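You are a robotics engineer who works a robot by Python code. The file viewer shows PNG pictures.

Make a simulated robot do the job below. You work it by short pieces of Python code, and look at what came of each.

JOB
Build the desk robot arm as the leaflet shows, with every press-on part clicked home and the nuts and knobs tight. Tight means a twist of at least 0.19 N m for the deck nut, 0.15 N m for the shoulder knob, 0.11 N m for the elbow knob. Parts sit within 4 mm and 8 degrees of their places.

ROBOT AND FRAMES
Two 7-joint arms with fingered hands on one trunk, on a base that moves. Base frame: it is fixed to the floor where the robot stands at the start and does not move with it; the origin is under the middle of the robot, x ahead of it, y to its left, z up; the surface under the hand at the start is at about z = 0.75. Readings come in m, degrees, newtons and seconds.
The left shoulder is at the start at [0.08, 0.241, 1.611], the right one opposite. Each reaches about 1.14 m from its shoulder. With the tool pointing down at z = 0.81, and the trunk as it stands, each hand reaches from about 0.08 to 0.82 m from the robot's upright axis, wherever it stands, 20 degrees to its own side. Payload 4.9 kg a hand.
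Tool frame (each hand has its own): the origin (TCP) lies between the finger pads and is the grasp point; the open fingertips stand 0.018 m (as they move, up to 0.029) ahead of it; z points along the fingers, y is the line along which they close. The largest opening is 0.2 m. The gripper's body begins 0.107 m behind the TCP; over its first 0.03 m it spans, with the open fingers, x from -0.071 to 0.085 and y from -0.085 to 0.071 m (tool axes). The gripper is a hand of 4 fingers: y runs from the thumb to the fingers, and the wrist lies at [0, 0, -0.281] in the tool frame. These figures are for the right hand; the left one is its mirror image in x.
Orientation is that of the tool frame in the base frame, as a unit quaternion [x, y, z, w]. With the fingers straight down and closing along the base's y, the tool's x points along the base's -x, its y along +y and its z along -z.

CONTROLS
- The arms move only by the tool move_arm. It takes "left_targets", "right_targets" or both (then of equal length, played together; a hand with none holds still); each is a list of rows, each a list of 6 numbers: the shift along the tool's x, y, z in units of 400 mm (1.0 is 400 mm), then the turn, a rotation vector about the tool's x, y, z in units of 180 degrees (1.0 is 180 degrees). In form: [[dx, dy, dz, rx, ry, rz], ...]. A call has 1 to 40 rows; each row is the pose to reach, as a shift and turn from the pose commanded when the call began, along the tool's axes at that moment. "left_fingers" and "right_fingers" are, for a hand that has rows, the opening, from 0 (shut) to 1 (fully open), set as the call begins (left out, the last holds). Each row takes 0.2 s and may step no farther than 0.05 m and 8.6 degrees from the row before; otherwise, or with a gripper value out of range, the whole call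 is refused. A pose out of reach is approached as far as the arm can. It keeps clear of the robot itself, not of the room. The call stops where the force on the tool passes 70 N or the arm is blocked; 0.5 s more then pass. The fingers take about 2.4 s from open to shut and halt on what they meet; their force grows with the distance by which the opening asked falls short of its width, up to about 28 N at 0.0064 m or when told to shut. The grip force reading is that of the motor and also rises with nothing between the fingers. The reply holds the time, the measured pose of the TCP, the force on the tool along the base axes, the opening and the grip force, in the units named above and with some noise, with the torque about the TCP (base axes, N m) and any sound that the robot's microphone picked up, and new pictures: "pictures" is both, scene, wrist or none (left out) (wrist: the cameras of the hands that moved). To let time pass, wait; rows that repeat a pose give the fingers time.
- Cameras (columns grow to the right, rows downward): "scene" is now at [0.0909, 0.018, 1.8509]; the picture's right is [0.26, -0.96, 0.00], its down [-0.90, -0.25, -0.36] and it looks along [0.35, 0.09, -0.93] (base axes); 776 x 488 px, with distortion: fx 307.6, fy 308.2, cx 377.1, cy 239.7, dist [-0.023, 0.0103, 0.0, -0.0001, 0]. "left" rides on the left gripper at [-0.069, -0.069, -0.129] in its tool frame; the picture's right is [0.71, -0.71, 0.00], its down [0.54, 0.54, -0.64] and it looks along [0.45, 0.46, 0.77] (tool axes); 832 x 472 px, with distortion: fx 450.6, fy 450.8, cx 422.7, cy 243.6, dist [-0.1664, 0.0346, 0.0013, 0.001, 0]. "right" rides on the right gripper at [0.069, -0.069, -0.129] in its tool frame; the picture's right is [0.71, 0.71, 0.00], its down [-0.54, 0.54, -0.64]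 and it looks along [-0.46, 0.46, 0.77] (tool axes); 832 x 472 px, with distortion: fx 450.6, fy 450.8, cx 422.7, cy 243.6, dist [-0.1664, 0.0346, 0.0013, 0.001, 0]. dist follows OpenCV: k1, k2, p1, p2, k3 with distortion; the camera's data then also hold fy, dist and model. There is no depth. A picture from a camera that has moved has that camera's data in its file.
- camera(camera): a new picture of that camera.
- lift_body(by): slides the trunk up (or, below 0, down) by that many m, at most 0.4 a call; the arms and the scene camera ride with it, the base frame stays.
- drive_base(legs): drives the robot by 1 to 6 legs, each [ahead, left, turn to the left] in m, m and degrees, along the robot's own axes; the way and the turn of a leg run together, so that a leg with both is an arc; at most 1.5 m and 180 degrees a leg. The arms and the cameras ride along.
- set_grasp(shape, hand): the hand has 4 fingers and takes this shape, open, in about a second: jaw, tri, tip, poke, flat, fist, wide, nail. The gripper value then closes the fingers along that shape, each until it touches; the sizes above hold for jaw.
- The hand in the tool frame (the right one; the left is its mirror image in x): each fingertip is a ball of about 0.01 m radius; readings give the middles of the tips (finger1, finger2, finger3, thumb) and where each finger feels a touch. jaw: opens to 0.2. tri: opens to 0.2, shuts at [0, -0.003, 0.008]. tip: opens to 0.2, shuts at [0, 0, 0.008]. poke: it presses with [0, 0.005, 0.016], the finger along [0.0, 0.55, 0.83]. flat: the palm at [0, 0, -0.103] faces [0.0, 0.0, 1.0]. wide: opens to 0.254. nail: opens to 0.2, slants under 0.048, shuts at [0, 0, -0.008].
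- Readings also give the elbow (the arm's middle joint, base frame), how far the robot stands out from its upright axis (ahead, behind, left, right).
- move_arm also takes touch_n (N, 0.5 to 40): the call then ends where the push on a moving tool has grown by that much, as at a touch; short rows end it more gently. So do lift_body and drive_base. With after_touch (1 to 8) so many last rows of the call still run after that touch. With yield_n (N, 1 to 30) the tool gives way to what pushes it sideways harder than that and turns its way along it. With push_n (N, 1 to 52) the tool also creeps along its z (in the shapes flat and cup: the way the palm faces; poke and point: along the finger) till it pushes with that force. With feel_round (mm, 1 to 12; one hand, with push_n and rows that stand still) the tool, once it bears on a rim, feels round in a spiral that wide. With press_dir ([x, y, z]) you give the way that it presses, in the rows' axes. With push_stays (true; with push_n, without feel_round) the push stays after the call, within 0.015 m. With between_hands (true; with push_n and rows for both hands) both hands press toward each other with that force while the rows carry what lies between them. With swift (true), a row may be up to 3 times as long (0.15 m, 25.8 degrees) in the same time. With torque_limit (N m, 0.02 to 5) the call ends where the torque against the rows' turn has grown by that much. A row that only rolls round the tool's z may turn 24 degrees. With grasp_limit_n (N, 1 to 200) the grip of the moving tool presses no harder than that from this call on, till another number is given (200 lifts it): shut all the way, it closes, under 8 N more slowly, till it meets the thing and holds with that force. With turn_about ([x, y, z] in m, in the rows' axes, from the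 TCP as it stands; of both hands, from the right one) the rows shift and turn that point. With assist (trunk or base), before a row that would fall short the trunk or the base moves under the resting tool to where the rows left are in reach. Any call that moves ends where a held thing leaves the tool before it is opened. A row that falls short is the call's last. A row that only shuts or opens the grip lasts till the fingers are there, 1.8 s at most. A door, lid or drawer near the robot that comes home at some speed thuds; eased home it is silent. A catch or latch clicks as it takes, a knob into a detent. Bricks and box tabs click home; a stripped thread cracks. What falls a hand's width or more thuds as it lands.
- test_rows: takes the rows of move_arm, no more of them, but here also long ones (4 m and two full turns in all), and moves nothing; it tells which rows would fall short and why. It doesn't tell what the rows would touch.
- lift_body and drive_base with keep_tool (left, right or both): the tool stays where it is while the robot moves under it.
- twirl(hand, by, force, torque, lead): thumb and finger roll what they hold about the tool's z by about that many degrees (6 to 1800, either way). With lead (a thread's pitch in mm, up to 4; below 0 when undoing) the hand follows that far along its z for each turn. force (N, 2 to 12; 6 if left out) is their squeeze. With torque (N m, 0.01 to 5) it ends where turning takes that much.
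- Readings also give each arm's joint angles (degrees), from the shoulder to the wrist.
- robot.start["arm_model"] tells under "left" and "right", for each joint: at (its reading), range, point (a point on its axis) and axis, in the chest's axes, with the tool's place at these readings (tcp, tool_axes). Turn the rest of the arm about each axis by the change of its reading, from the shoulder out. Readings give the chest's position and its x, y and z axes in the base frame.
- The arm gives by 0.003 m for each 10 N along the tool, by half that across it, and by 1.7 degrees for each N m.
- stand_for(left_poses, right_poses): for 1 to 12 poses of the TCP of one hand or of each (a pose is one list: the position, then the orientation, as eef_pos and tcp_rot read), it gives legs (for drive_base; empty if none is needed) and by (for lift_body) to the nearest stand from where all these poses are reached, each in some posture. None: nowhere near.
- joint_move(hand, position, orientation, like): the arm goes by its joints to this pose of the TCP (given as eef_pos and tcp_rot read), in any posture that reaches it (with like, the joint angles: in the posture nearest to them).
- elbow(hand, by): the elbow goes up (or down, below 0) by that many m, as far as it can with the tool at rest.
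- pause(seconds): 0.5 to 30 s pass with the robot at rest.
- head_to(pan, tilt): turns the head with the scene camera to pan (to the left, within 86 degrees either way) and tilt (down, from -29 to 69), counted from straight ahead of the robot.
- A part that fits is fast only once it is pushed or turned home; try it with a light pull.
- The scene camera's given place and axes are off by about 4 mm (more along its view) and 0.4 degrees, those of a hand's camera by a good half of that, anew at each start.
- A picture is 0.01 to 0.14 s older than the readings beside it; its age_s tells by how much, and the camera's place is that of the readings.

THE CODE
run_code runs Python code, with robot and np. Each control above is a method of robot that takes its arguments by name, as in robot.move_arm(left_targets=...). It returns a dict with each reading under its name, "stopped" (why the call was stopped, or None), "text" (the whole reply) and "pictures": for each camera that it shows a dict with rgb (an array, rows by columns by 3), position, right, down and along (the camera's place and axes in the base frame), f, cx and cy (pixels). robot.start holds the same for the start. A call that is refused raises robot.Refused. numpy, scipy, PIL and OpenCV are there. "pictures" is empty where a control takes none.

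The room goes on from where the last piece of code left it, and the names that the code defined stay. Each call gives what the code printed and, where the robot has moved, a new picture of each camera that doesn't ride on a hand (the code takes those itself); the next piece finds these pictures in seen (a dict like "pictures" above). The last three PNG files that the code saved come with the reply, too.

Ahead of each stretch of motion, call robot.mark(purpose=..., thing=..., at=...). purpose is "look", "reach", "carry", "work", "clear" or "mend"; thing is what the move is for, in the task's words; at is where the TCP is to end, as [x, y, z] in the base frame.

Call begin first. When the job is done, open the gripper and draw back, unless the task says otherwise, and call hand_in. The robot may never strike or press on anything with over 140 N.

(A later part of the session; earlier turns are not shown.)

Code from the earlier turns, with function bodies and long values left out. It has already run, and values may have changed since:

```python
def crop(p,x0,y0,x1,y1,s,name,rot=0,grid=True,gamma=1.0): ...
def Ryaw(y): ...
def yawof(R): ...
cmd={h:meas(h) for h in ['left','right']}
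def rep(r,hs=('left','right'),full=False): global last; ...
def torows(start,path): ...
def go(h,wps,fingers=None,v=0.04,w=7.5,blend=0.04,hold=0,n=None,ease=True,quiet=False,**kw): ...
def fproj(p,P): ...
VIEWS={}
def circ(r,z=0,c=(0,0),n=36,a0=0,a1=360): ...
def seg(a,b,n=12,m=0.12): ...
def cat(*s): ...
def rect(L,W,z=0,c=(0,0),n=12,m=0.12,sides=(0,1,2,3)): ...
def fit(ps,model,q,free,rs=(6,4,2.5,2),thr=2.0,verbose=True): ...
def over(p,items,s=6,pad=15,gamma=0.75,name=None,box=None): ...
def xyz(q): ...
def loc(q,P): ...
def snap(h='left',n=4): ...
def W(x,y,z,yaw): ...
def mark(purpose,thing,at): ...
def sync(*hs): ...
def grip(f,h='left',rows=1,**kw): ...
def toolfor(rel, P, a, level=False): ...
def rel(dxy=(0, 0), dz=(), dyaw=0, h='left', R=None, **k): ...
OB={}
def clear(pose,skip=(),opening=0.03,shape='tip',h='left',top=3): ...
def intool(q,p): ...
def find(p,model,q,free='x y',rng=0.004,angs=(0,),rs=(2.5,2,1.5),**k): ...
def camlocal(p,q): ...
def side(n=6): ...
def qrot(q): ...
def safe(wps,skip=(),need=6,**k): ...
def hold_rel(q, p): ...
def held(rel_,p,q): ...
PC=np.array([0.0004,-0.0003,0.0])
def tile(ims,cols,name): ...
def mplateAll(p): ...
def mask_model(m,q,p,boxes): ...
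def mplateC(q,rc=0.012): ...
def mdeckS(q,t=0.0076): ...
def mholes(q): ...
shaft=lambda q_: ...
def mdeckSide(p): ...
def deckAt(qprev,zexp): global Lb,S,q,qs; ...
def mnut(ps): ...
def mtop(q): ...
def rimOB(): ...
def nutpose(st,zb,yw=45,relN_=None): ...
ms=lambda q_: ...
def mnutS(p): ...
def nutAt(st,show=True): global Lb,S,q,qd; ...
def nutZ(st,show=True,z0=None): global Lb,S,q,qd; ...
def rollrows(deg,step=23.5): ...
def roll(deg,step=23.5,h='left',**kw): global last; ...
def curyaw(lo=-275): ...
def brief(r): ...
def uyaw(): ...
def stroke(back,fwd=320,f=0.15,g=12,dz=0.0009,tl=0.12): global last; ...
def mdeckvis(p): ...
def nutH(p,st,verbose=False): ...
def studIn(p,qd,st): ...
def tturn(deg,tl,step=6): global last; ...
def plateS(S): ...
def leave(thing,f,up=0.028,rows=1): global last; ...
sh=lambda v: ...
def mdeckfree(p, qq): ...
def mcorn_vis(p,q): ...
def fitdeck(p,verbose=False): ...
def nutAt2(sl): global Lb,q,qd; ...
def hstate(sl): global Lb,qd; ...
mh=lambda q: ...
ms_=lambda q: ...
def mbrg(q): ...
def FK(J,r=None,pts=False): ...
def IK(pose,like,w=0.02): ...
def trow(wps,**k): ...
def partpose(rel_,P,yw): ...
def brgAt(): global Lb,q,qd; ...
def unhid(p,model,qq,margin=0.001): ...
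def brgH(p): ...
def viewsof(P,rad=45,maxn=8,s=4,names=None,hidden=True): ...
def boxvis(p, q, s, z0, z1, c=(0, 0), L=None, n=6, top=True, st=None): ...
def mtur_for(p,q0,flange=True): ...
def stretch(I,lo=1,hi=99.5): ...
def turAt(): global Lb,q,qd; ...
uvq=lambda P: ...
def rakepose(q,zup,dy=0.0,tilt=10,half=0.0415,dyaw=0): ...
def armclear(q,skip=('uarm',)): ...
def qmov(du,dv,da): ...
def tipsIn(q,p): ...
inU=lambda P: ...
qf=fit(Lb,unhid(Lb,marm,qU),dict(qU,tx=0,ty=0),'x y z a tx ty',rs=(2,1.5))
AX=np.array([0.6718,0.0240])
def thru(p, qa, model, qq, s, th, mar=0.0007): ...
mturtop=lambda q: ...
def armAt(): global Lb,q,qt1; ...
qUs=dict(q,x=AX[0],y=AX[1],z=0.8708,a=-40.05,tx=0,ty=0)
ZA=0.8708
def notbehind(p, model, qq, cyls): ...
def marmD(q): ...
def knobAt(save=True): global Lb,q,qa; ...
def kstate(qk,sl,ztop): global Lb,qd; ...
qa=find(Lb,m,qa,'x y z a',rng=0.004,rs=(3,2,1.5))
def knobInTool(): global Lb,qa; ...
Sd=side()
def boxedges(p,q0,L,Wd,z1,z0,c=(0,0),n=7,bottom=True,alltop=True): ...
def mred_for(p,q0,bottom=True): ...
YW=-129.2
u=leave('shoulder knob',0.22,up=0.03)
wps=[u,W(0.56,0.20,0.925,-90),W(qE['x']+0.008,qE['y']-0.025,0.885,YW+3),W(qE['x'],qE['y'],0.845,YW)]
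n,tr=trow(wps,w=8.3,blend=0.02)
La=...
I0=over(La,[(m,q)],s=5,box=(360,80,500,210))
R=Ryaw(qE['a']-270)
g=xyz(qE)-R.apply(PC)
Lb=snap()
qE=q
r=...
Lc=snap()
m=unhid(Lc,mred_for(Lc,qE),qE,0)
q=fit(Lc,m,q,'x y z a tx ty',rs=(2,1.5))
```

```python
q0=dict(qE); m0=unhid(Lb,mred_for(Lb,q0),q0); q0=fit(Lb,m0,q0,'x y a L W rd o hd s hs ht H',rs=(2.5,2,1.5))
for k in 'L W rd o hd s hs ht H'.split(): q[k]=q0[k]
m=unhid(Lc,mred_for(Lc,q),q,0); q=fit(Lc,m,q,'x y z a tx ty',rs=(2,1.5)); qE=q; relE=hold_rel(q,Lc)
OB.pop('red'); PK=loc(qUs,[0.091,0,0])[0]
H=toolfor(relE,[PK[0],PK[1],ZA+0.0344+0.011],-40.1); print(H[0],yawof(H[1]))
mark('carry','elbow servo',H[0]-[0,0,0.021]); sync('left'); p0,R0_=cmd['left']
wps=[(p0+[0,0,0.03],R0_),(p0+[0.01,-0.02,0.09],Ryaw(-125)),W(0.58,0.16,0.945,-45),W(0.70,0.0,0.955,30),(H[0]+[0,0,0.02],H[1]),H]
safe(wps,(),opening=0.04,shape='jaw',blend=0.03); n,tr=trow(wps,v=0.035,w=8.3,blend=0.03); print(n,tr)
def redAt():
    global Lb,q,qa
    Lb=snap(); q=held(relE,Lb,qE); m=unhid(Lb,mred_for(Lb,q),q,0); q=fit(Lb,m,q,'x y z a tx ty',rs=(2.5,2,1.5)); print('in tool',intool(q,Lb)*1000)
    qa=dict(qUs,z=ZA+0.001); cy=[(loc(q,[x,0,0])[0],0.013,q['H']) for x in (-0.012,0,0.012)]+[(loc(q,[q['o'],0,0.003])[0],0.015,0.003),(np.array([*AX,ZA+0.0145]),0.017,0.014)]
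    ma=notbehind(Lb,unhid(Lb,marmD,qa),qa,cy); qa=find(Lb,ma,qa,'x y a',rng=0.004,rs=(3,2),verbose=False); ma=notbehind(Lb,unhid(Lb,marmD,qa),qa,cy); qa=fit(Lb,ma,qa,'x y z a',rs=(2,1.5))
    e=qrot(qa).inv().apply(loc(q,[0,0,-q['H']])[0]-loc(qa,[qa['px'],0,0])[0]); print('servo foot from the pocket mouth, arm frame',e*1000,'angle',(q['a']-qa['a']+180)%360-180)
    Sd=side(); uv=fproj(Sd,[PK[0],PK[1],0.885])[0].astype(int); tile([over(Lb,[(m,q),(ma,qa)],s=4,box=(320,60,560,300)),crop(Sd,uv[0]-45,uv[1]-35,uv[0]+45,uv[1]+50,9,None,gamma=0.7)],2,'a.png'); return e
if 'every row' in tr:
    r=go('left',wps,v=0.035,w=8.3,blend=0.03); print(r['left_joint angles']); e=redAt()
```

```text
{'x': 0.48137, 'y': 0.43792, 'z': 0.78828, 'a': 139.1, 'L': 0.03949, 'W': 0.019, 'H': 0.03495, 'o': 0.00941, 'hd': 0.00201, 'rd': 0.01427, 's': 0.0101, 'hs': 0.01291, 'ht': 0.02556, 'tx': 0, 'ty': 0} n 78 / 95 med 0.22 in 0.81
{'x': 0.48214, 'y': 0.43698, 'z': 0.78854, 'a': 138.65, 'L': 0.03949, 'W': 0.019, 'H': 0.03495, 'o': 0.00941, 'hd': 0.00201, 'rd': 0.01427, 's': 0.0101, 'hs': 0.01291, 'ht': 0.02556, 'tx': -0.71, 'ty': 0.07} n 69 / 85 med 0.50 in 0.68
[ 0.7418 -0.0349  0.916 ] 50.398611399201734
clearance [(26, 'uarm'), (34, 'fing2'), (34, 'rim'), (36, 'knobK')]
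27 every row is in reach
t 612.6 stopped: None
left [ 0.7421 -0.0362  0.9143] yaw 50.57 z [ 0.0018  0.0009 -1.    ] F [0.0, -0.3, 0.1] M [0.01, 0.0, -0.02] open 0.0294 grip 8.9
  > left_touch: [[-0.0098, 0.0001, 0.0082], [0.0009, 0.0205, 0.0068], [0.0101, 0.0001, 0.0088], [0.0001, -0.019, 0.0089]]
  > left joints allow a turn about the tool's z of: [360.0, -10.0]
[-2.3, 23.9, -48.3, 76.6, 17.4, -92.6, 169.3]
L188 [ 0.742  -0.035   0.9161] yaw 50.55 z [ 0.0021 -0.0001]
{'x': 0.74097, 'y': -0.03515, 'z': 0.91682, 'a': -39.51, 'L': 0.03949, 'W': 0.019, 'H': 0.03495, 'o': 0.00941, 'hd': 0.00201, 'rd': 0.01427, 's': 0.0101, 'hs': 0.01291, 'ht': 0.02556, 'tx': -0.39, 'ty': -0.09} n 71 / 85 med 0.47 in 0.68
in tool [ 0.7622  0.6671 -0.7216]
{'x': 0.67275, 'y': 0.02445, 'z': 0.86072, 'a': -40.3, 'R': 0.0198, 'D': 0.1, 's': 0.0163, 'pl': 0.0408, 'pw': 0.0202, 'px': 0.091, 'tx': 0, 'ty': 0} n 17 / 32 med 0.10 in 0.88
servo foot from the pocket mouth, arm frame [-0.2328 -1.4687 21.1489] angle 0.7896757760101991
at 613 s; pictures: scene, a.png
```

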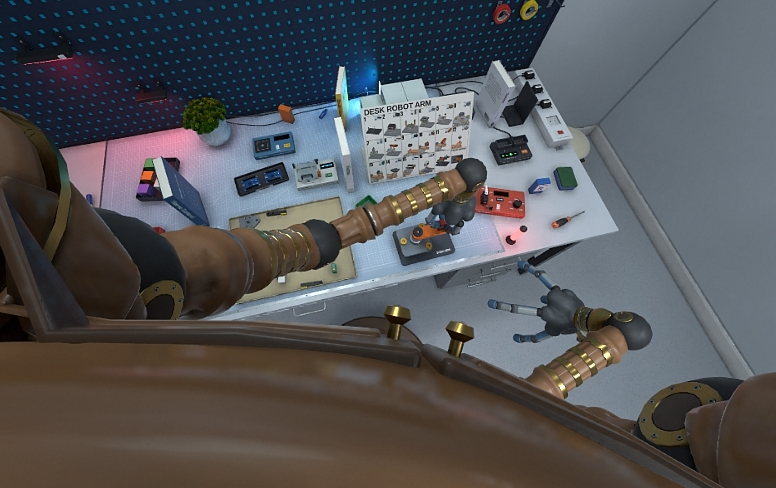

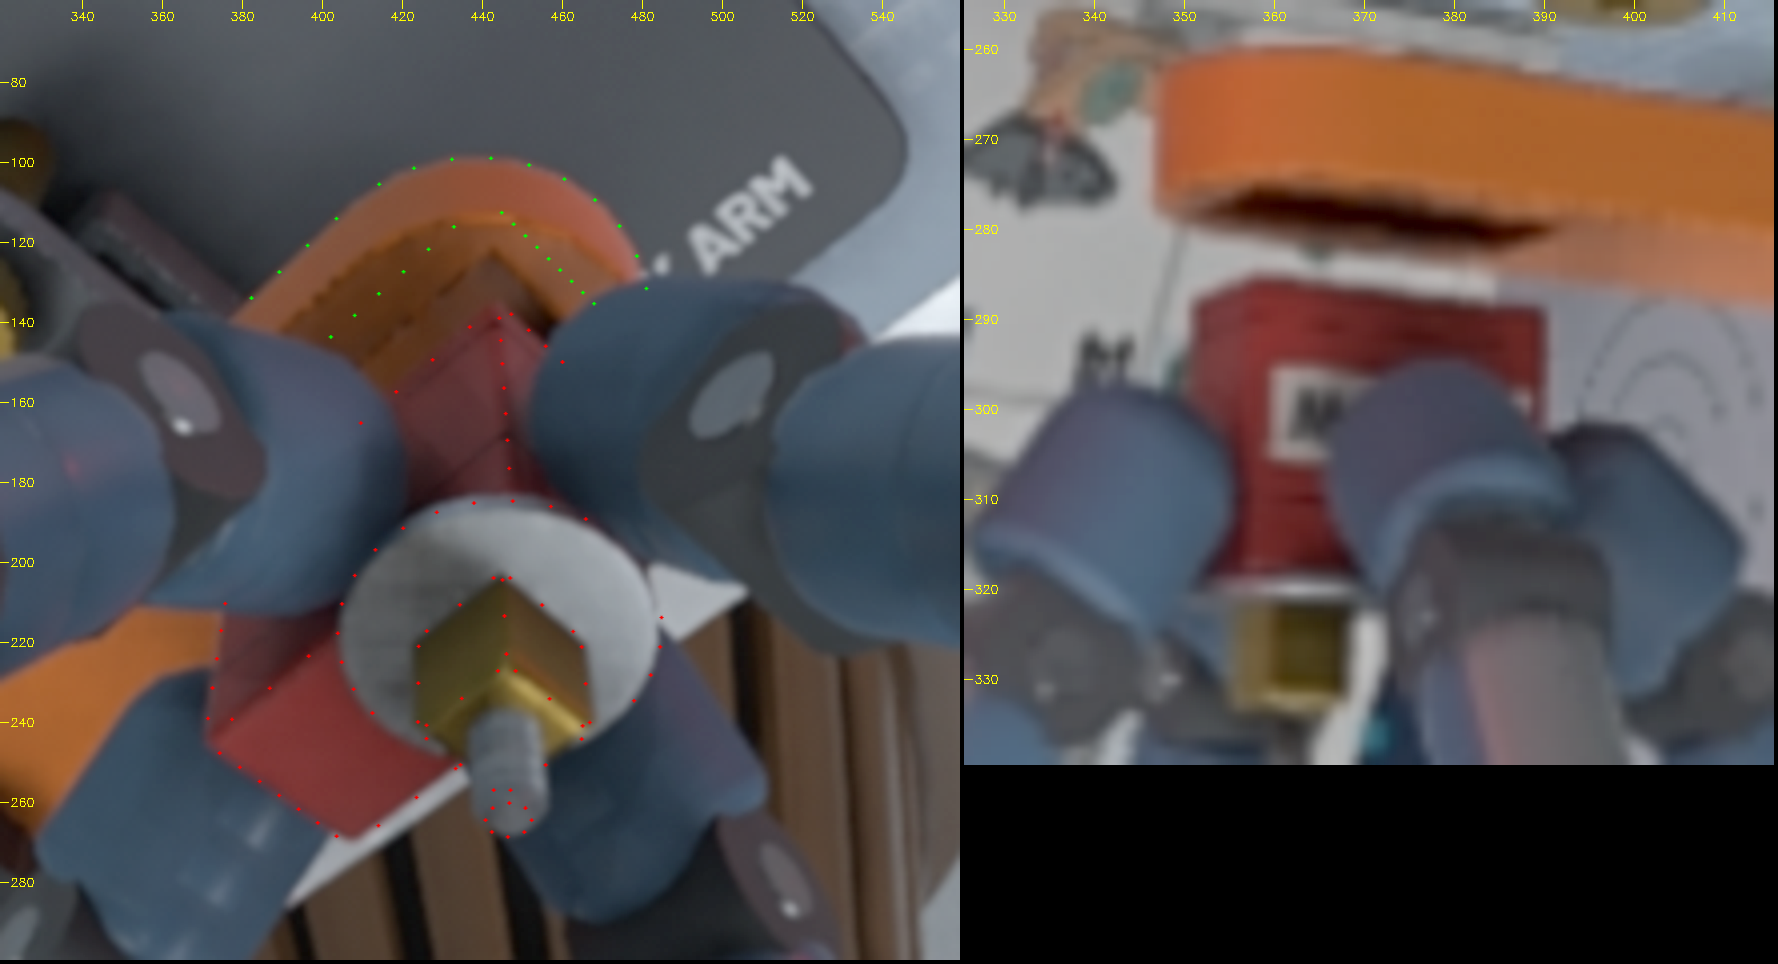

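```python
def marm_for(p,q0,th=0.0155):
    P,T=cat(circ(q0['R'],-th,(0,0),14,90,270),circ(q0['R'],-th,(q0['D'],0),14,-90,90),seg((0,q0['R'],-th),(q0['D'],q0['R'],-th),16,0.02),seg((0,-q0['R'],-th),(q0['D'],-q0['R'],-th),16,0.02))
    n=P-np.c_[np.clip(P[:,0],0,q0['D']),0*P[:,0],P[:,2]]; v=camlocal(p,q0)-P; ok=(n*v).sum(1)/np.linalg.norm(n,axis=1)/np.linalg.norm(v,axis=1)>0.15
    return lambda q:cat(marmD(q),(P[ok],T[ok]))
def redAt(new=True):
    global Lb,q,qa
    if new: Lb=snap()
    q=held(relE,Lb,qE); m=unhid(Lb,mred_for(Lb,q),q,0); q=fit(Lb,m,q,'x y z a tx ty',rs=(2.5,2,1.5)); print('in tool',intool(q,Lb)*1000)
    qa=dict(qUs,z=ZA+0.001); cy=[(loc(q,[x,0,0])[0],0.012,q['H']) for x in (-0.011,0,0.011)]+[(loc(q,[q['o'],0,0.003])[0],0.015,0.003),(np.array([*AX,ZA+0.0145]),0.017,0.014)]
    mk=lambda:notbehind(Lb,unhid(Lb,marm_for(Lb,qa),qa),qa,cy); qa=find(Lb,mk(),qa,'x y',rng=0.003,rs=(3,2),verbose=False); ma=mk(); qa=fit(Lb,ma,qa,'x y z',rs=(2,1.5))
    e=qrot(qa).inv().apply(loc(q,[0,0,-q['H']])[0]-loc(qa,[qa['px'],0,0])[0]); print('servo foot from the pocket mouth, arm frame',e*1000,'angle',(q['a']-qa['a']+180)%360-180)
    Sd=side(); uv=fproj(Sd,[PK[0],PK[1],0.885])[0].astype(int); tile([over(Lb,[(m,q),(ma,qa)],s=7,box=(370,85,510,225)),over(Sd,[(mred_for(Sd,q),q),(marm_for(Sd,qa),qa)],s=10,box=(uv[0]-45,uv[1]-35,uv[0]+45,uv[1]+50))],2,'a.png'); return e
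e=redAt(False)
```

```text
{'x': 0.74097, 'y': -0.03515, 'z': 0.91682, 'a': -39.51, 'L': 0.03949, 'W': 0.019, 'H': 0.03495, 'o': 0.00941, 'hd': 0.00201, 'rd': 0.01427, 's': 0.0101, 'hs': 0.01291, 'ht': 0.02556, 'tx': -0.39, 'ty': -0.09} n 71 / 85 med 0.47 in 0.68
in tool [ 0.7622  0.6671 -0.7216]
{'x': 0.66854, 'y': 0.02301, 'z': 0.86589, 'a': -40.05, 'R': 0.0198, 'D': 0.1, 's': 0.0163, 'pl': 0.0408, 'pw': 0.0202, 'px': 0.091, 'tx': 0, 'ty': 0} n 27 / 30 med 0.27 in 0.78
servo foot from the pocket mouth, arm frame [ 2.0618  1.9377 15.9773] angle 0.535364497965503
at 613 s; pictures: a.png
```

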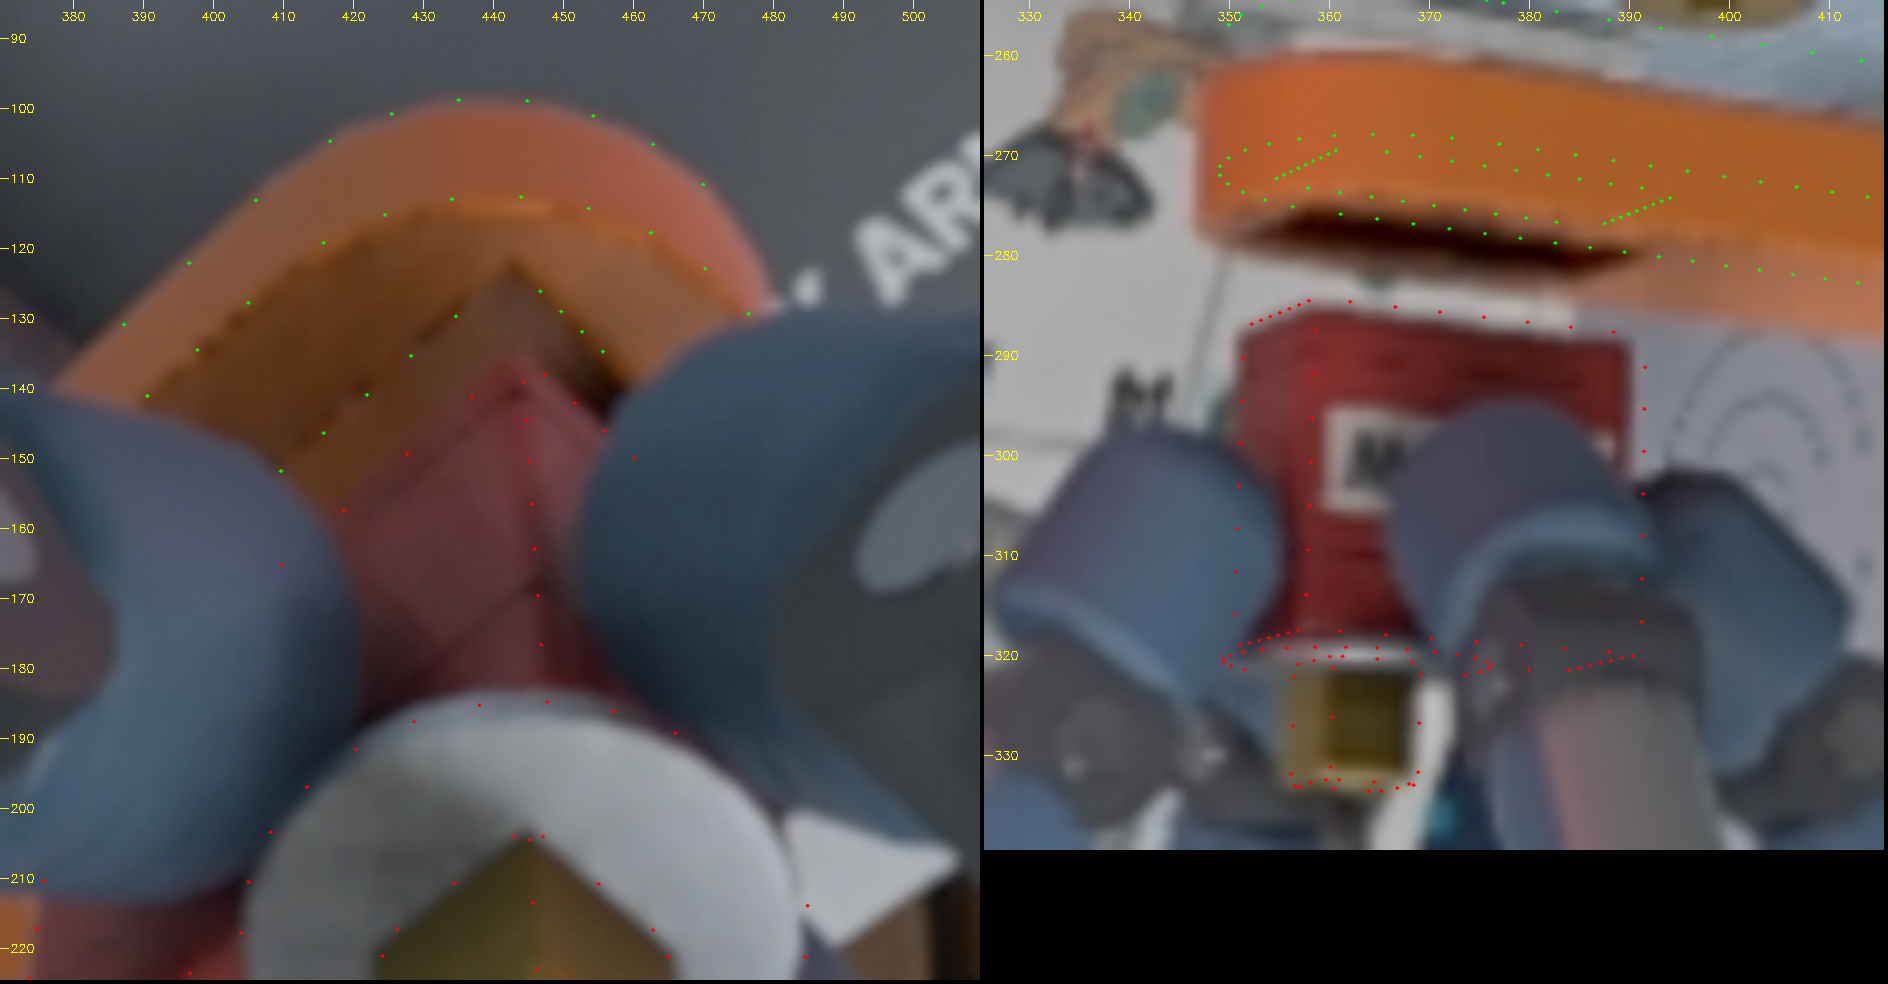

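```python
def outline_side(p,q0,th=0.0155):
    # the arm's edges as the side camera sees them
    return marm_for(p,q0,th)
def redAt(new=True):
    global Lb,q,qa,Sd
    if new: Lb=snap()
    q=held(relE,Lb,qE); m=unhid(Lb,mred_for(Lb,q),q,0); q=fit(Lb,m,q,'x y z a tx ty',rs=(2.5,2,1.5),verbose=False); print('in tool',intool(q,Lb)*1000,'tilt',q['tx'],q['ty'])
    Sd=side(); ms_=unhid(Sd|{'hand':'left','pos0':Lb['pos0'],'R0':Lb['R0'],'r':Lb['r']},boxedges(Sd,q,'L','W',lambda q:0,lambda q:-q['H'],n=10,alltop=False),q,0.001)
    qs_=fit(Sd,ms_,q,'x z',rs=(2.5,2,1.5),verbose=False); ma_=marm_for(Sd,qUs); qas=fit(Sd,ma_,qUs,'x z',rs=(2.5,2,1.5),verbose=False)
    es=loc(qs_,[0,0,-q['H']])[0]-loc(qas,[qas['px'],0,0])[0]; print('side: foot from the mouth, base x and z',es[[0,2]]*1000,'(y taken as %.1f)'%(es[1]*1000))
    qa=dict(qUs,z=loc(q,[0,0,-q['H']])[0][2]-es[2]); cy=[(loc(q,[x,0,0])[0],0.012,q['H']) for x in (-0.011,0,0.011)]+[(loc(q,[q['o'],0,0.003])[0],0.015,0.003),(np.array([*AX,ZA+0.0145]),0.017,0.014)]
    mk=lambda:notbehind(Lb,unhid(Lb,marm_for(Lb,qa),qa),qa,cy); qa=find(Lb,mk(),qa,'x y',rng=0.003,rs=(3,2),verbose=False); ma=mk(); qa=fit(Lb,ma,qa,'x y',rs=(2,1.5),verbose=False)
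    e=loc(q,[0,0,-q['H']])[0]-loc(qa,[qa['px'],0,0])[0]; print('hand: foot from the mouth',e*1000,'angle',(q['a']-qa['a']+180)%360-180)
    uv=fproj(Sd,[PK[0],PK[1],0.885])[0].astype(int); tile([over(Lb,[(m,q),(ma,qa)],s=7,box=(370,85,510,225)),over(Sd,[(ms_,qs_),(ma_,qas)],s=10,box=(uv[0]-45,uv[1]-35,uv[0]+45,uv[1]+50))],2,'a.png'); return e
e=redAt(False)
```

```text
in tool [ 0.7622  0.6671 -0.7216] tilt -0.3854944536116374 -0.0901734226479079
side: foot from the mouth, base x and z [ 1.7088 10.6254] (y taken as -0.8)
hand: foot from the mouth [ 0.5717 -0.2501 10.6254] angle 0.535364497965503
at 613 s; pictures: a.png
```

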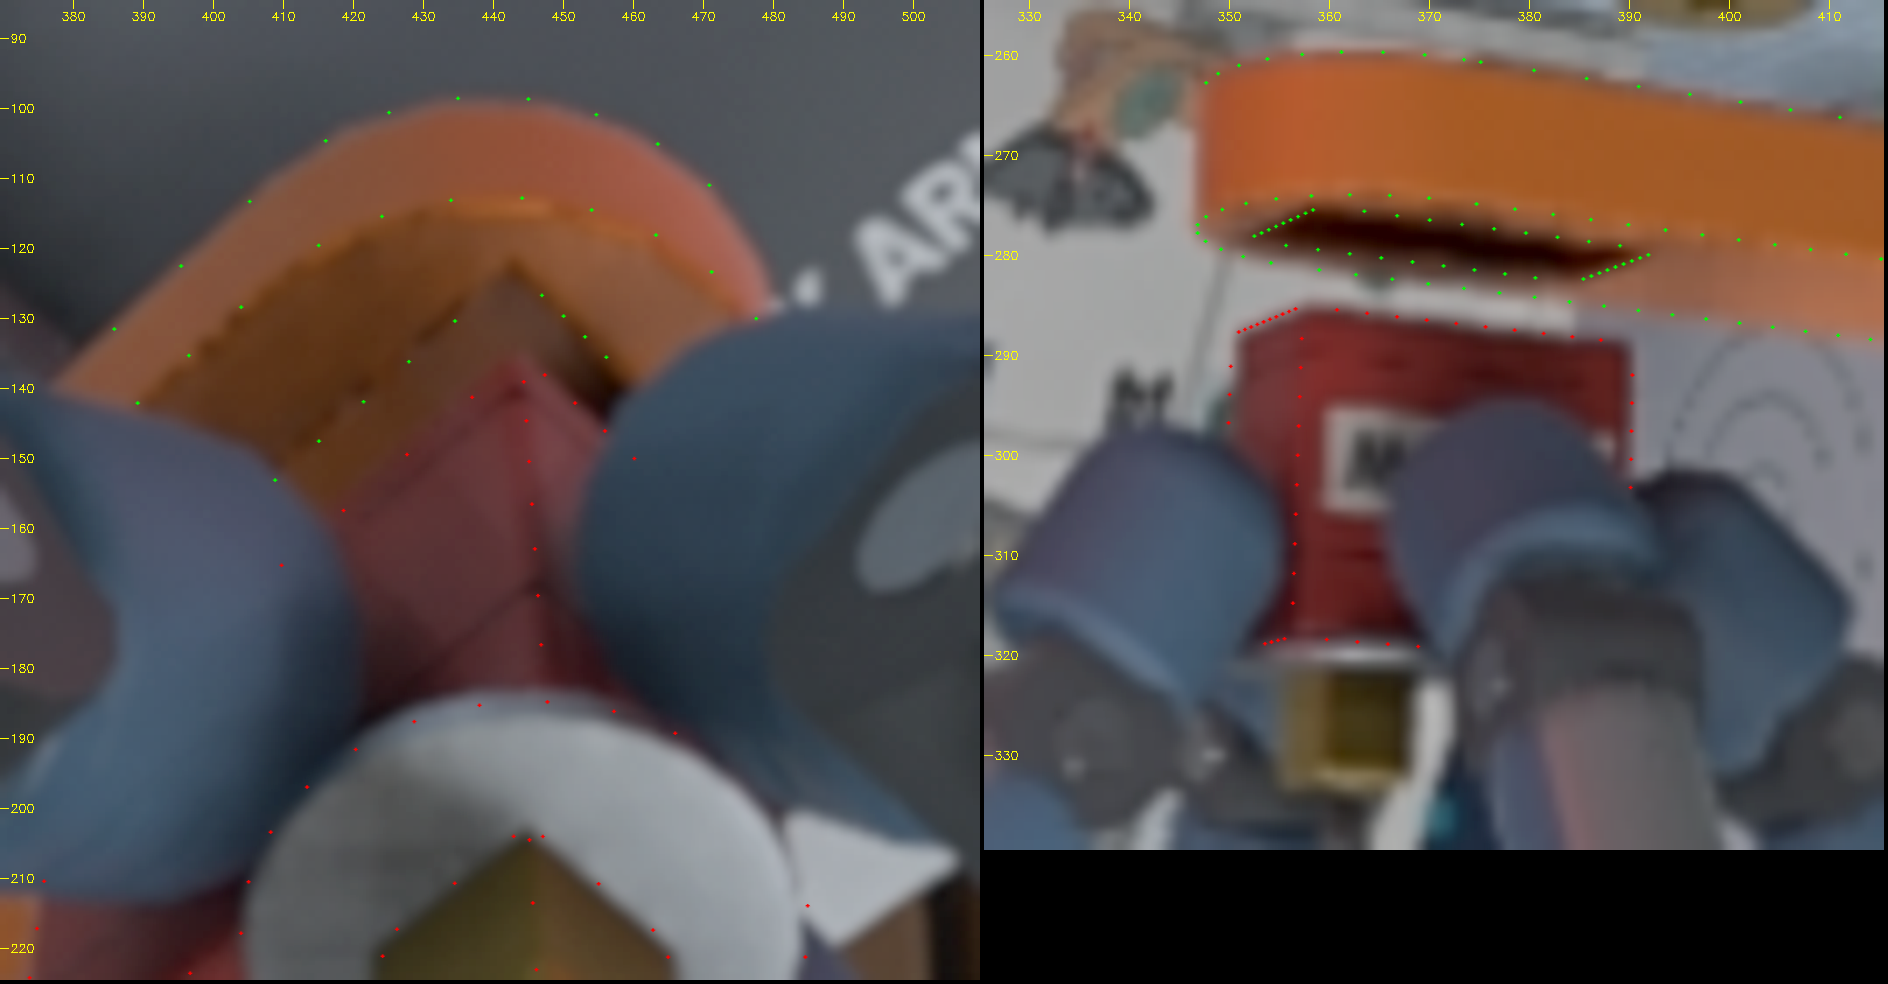

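```python
relE=hold_rel(q,Lb); qE=q; sync('left')
r=rel((-0.0010,0.0002),[-0.004,-0.0085],dyaw=-0.4,v=0.006,blend=0.003); e=redAt()
```

```text
t 613.9 stopped: None
left [ 0.7407 -0.0347  0.9061] yaw 50.05 z [ 0.  0. -1.] F [-0.3, -0.5, -0.5] M [0.0, 0.0, -0.04] open 0.0293 grip 9.2
  > left_touch: [[-0.0101, 0.0004, 0.0081], [0.0011, 0.0211, 0.0063], [0.0096, -0.0002, 0.0081], [-0.0002, -0.0191, 0.0082]]
  > left joints allow a turn about the tool's z of: [360.0, -10.0]
L189 [ 0.7403 -0.0345  0.9078] yaw 49.95 z [0.0001 0.0018]
in tool [ 0.6199  0.3334 -0.9492] tilt 0.7194932863815655 -0.19974559632485603
side: foot from the mouth, base x and z [-0.1036  2.7871] (y taken as 0.2)
hand: foot from the mouth [-0.1452  0.2295  2.7871] angle 0.28766054283454423
at 614 s; pictures: scene, a.png
```

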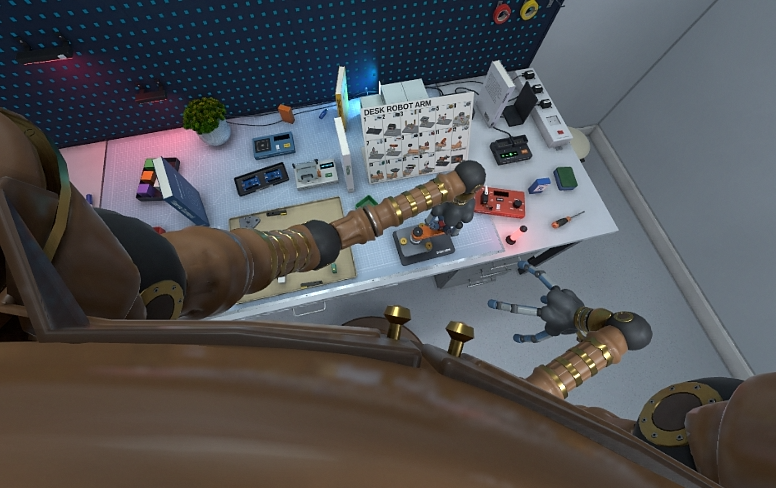

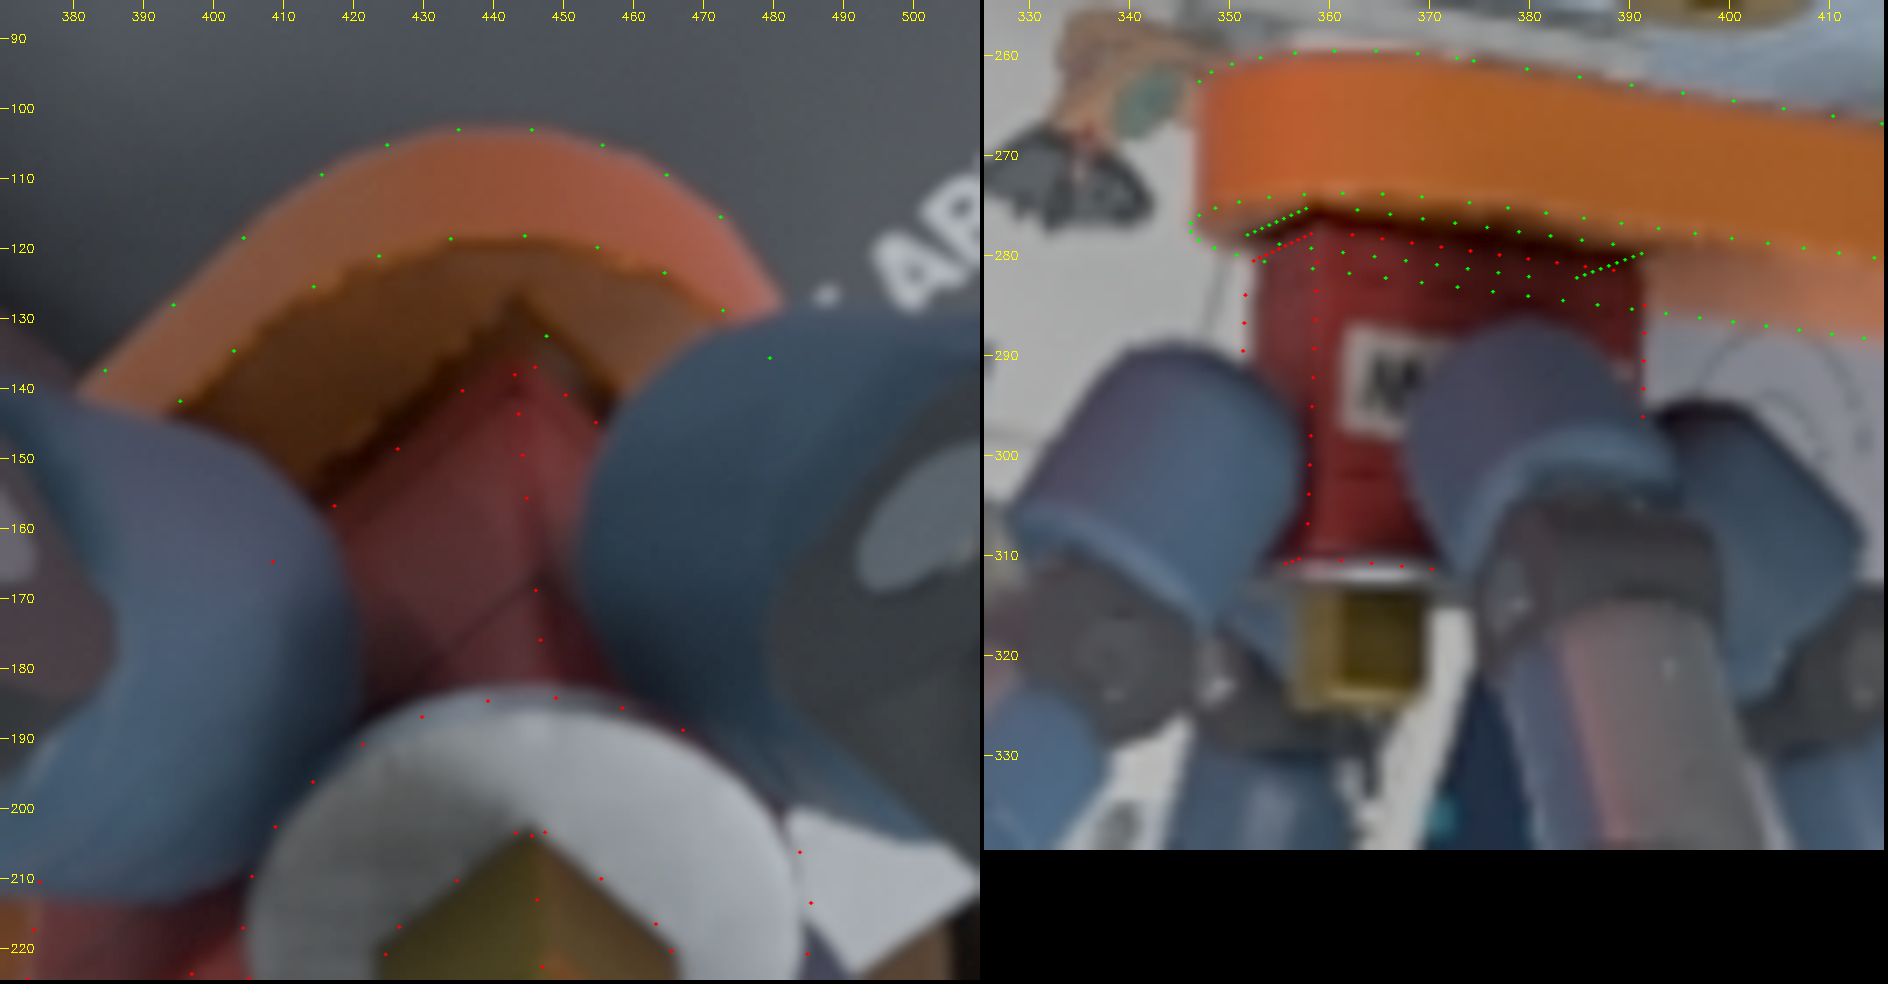

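```python
p0,R0_=cmd['left']; d=np.array([0.0001,-0.0002,0])
path=[(p0+d+[0,0,-z],R0_) for z in (0.0015,0.0035,0.006,0.0085,0.011,0.0135,0.016)]
r=robot.move_arm(left_targets=torows(cmd['left'],path),touch_n=5); rep(r,['left']); sync('left')
Lb=snap(); q=held(relE,Lb,qE); m=unhid(Lb,mred_for(Lb,q,False),q,0); q=fit(Lb,m,q,'x y z a tx ty',rs=(2.5,2,1.5)); print(intool(q,Lb)*1000,'foot below the arm top',(ZA+0.001-(q['z']-q['H']))*1000)
Sd=side(); uv=fproj(Sd,[PK[0],PK[1],0.885])[0].astype(int); tile([over(Lb,[(m,q)],s=7,box=(370,85,510,225)),crop(Sd,uv[0]-45,uv[1]-35,uv[0]+45,uv[1]+50,10,None,gamma=0.7)],2,'a.png')
```

```text
t 615.8 stopped: None
left [ 0.7416 -0.0352  0.8918] yaw 50.05 z [ 0.0008 -0.0018 -1.    ] F [1.0, -0.1, 2.3] M [-0.04, -0.04, -0.03] open 0.0292 grip 8.8
  > left_touch: [[-0.0101, 0.0005, 0.0076], [0.0012, 0.021, 0.0072], [0.0101, 0.0008, 0.0073], [0.0003, -0.0184, 0.0079]]
  > left joints allow a turn about the tool's z of: [360.0, -10.0]
L190 [ 0.7415 -0.0362  0.8917] yaw 50.06 z [0.0019 0.0024]
{'x': 0.7392, 'y': -0.03654, 'z': 0.89097, 'a': -40.08, 'L': 0.03949, 'W': 0.019, 'H': 0.03495, 'o': 0.00941, 'hd': 0.00201, 'rd': 0.01427, 's': 0.0101, 'hs': 0.01291, 'ht': 0.02556, 'tx': 0.99, 'ty': 0.18} n 60 / 77 med 0.31 in 0.65
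[1.71   1.5288 0.7149] foot below the arm top 15.776596410070898
at 616 s; pictures: scene, a.png
```

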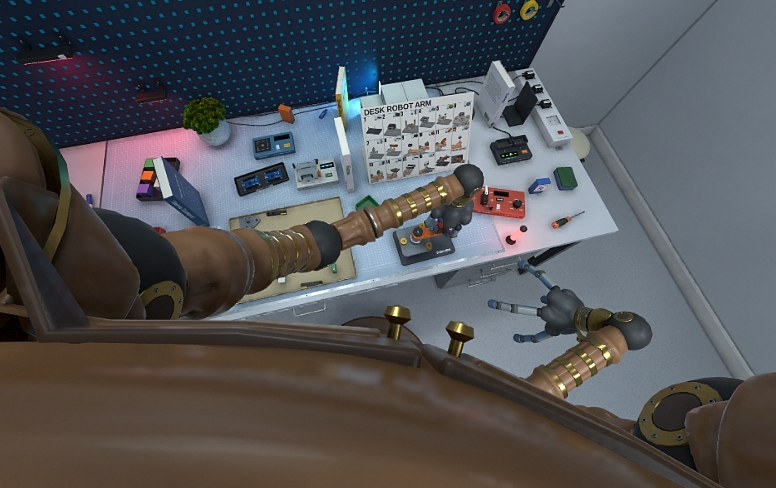

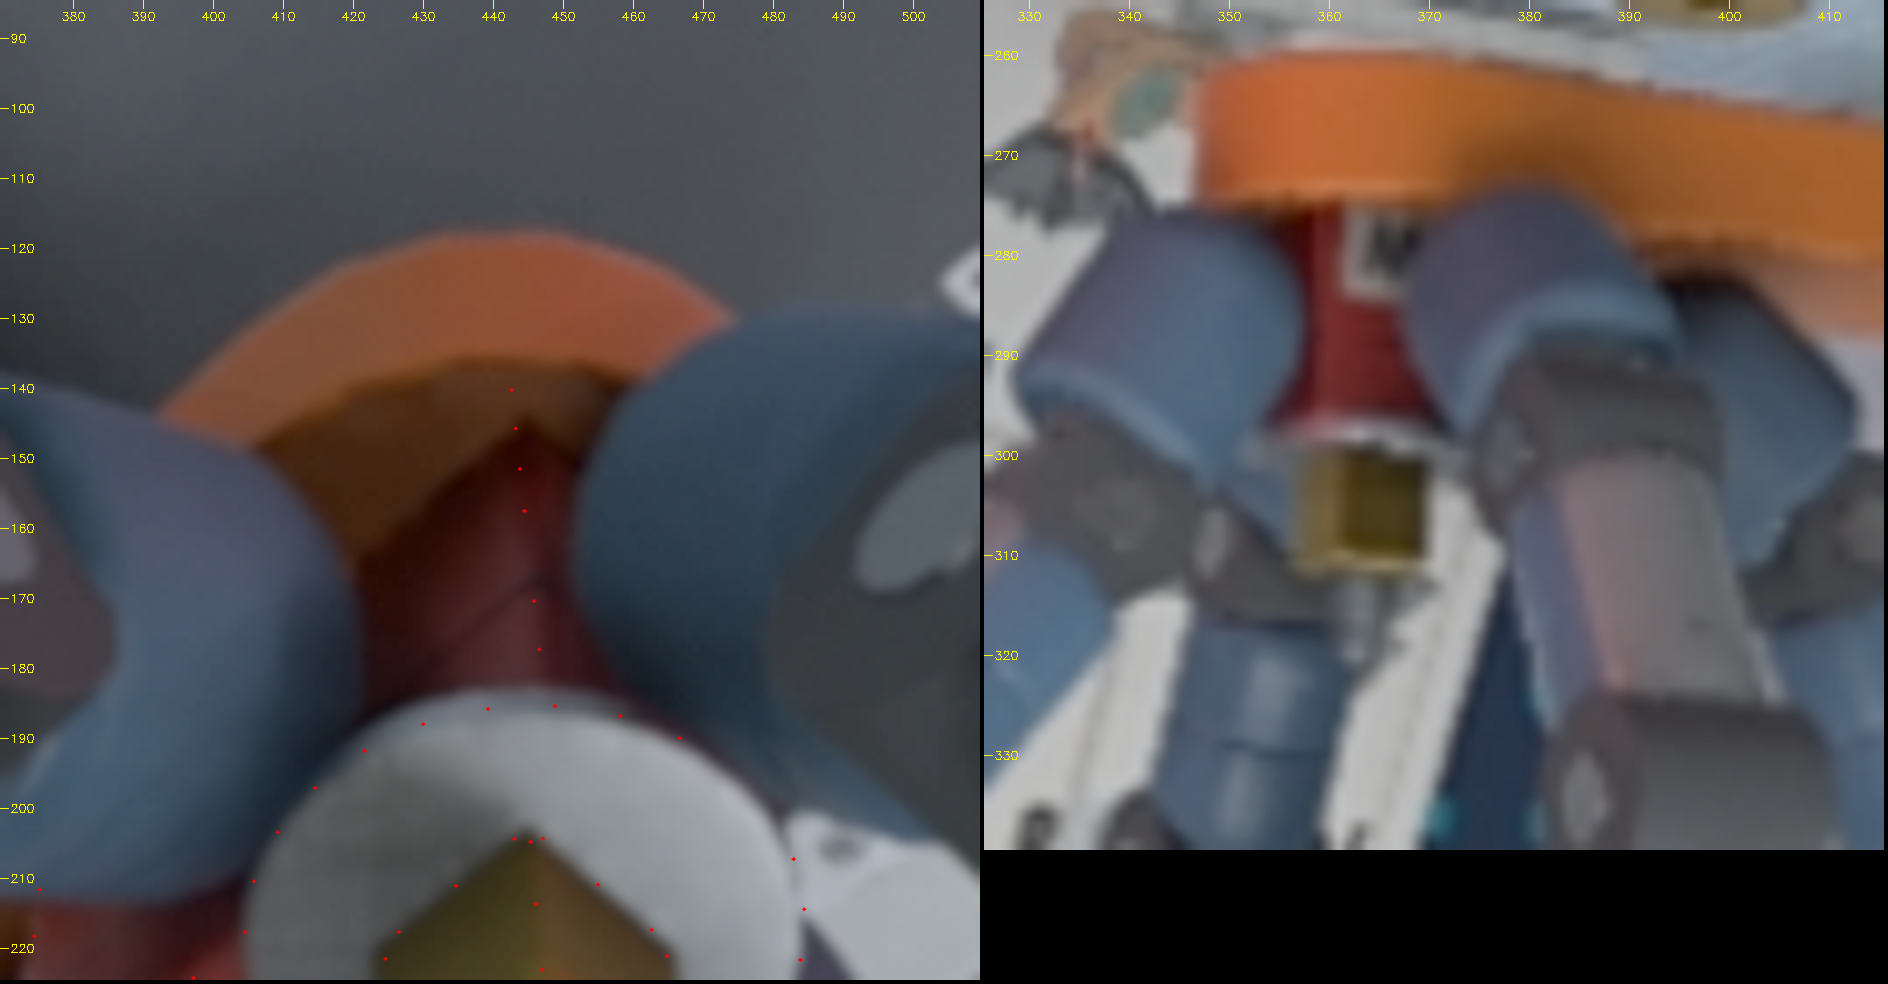

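```python
r=robot.move_arm(left_targets=[[0,0,z/0.4,0,0,0] for z in (0.001,0.002,0.003,0.004)],touch_n=7); rep(r,['left']); sync('left')
Lb=snap(); Sd=side(); tile([crop(Lb,370,85,510,225,7,None,gamma=0.75),crop(Sd,uv[0]-45,uv[1]-35,uv[0]+45,uv[1]+50,10,None,gamma=0.7)],2,'a.png')
p=VIEWS['L163']; qq=dict(qf); mm=lambda q:seg((q['px']+q['pl']/2,-0.007,-q['dp']),(q['px']+q['pl']/2,0.007,-q['dp']),8)
fit(p,mm,dict(qq,dp=0.0115),'dp',rs=(5,3,2))
```

```text
t 617.1 stopped: stopped in row 4 (left hand): the force on the tool changed by as much as was asked; the commanded pose now lies on the row's line, as far along as the tool got
left [ 0.742  -0.0353  0.8919] yaw 50.05 z [ 0.  0. -1.] F [0.4, 1.9, 0.4] M [-0.02, -0.03, 0.01] open 0.0293 grip 8.9
  > left_touch: [[-0.0099, 0.0007, 0.0081], [0.0011, 0.0209, 0.0077], [0.0103, 0.0002, 0.0082], [-0.0004, -0.0195, 0.0075]]
  > left joints allow a turn about the tool's z of: [360.0, -10.0]
  > heard: snap
  > stopped in row 4 (left hand): the force on the tool changed by as much as was asked; the commanded pose now lies on the row's line, as far along as the tool got
L191 [ 0.7418 -0.0362  0.8918] yaw 50.05 z [0.0009 0.0026]
{'x': 0.54546, 'y': 0.31633, 'z': 0.76895, 'a': 46.62, 'R': 0.0198, 'D': 0.1, 's': 0.0163, 'pl': 0.0408, 'pw': 0.0202, 'px': 0.091, 'tx': -0.74, 'ty': -0.63, 'dp': 0.01254} n 8 / 8 med 0.06 in 1.00
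at 617 s; pictures: scene, a.png
```

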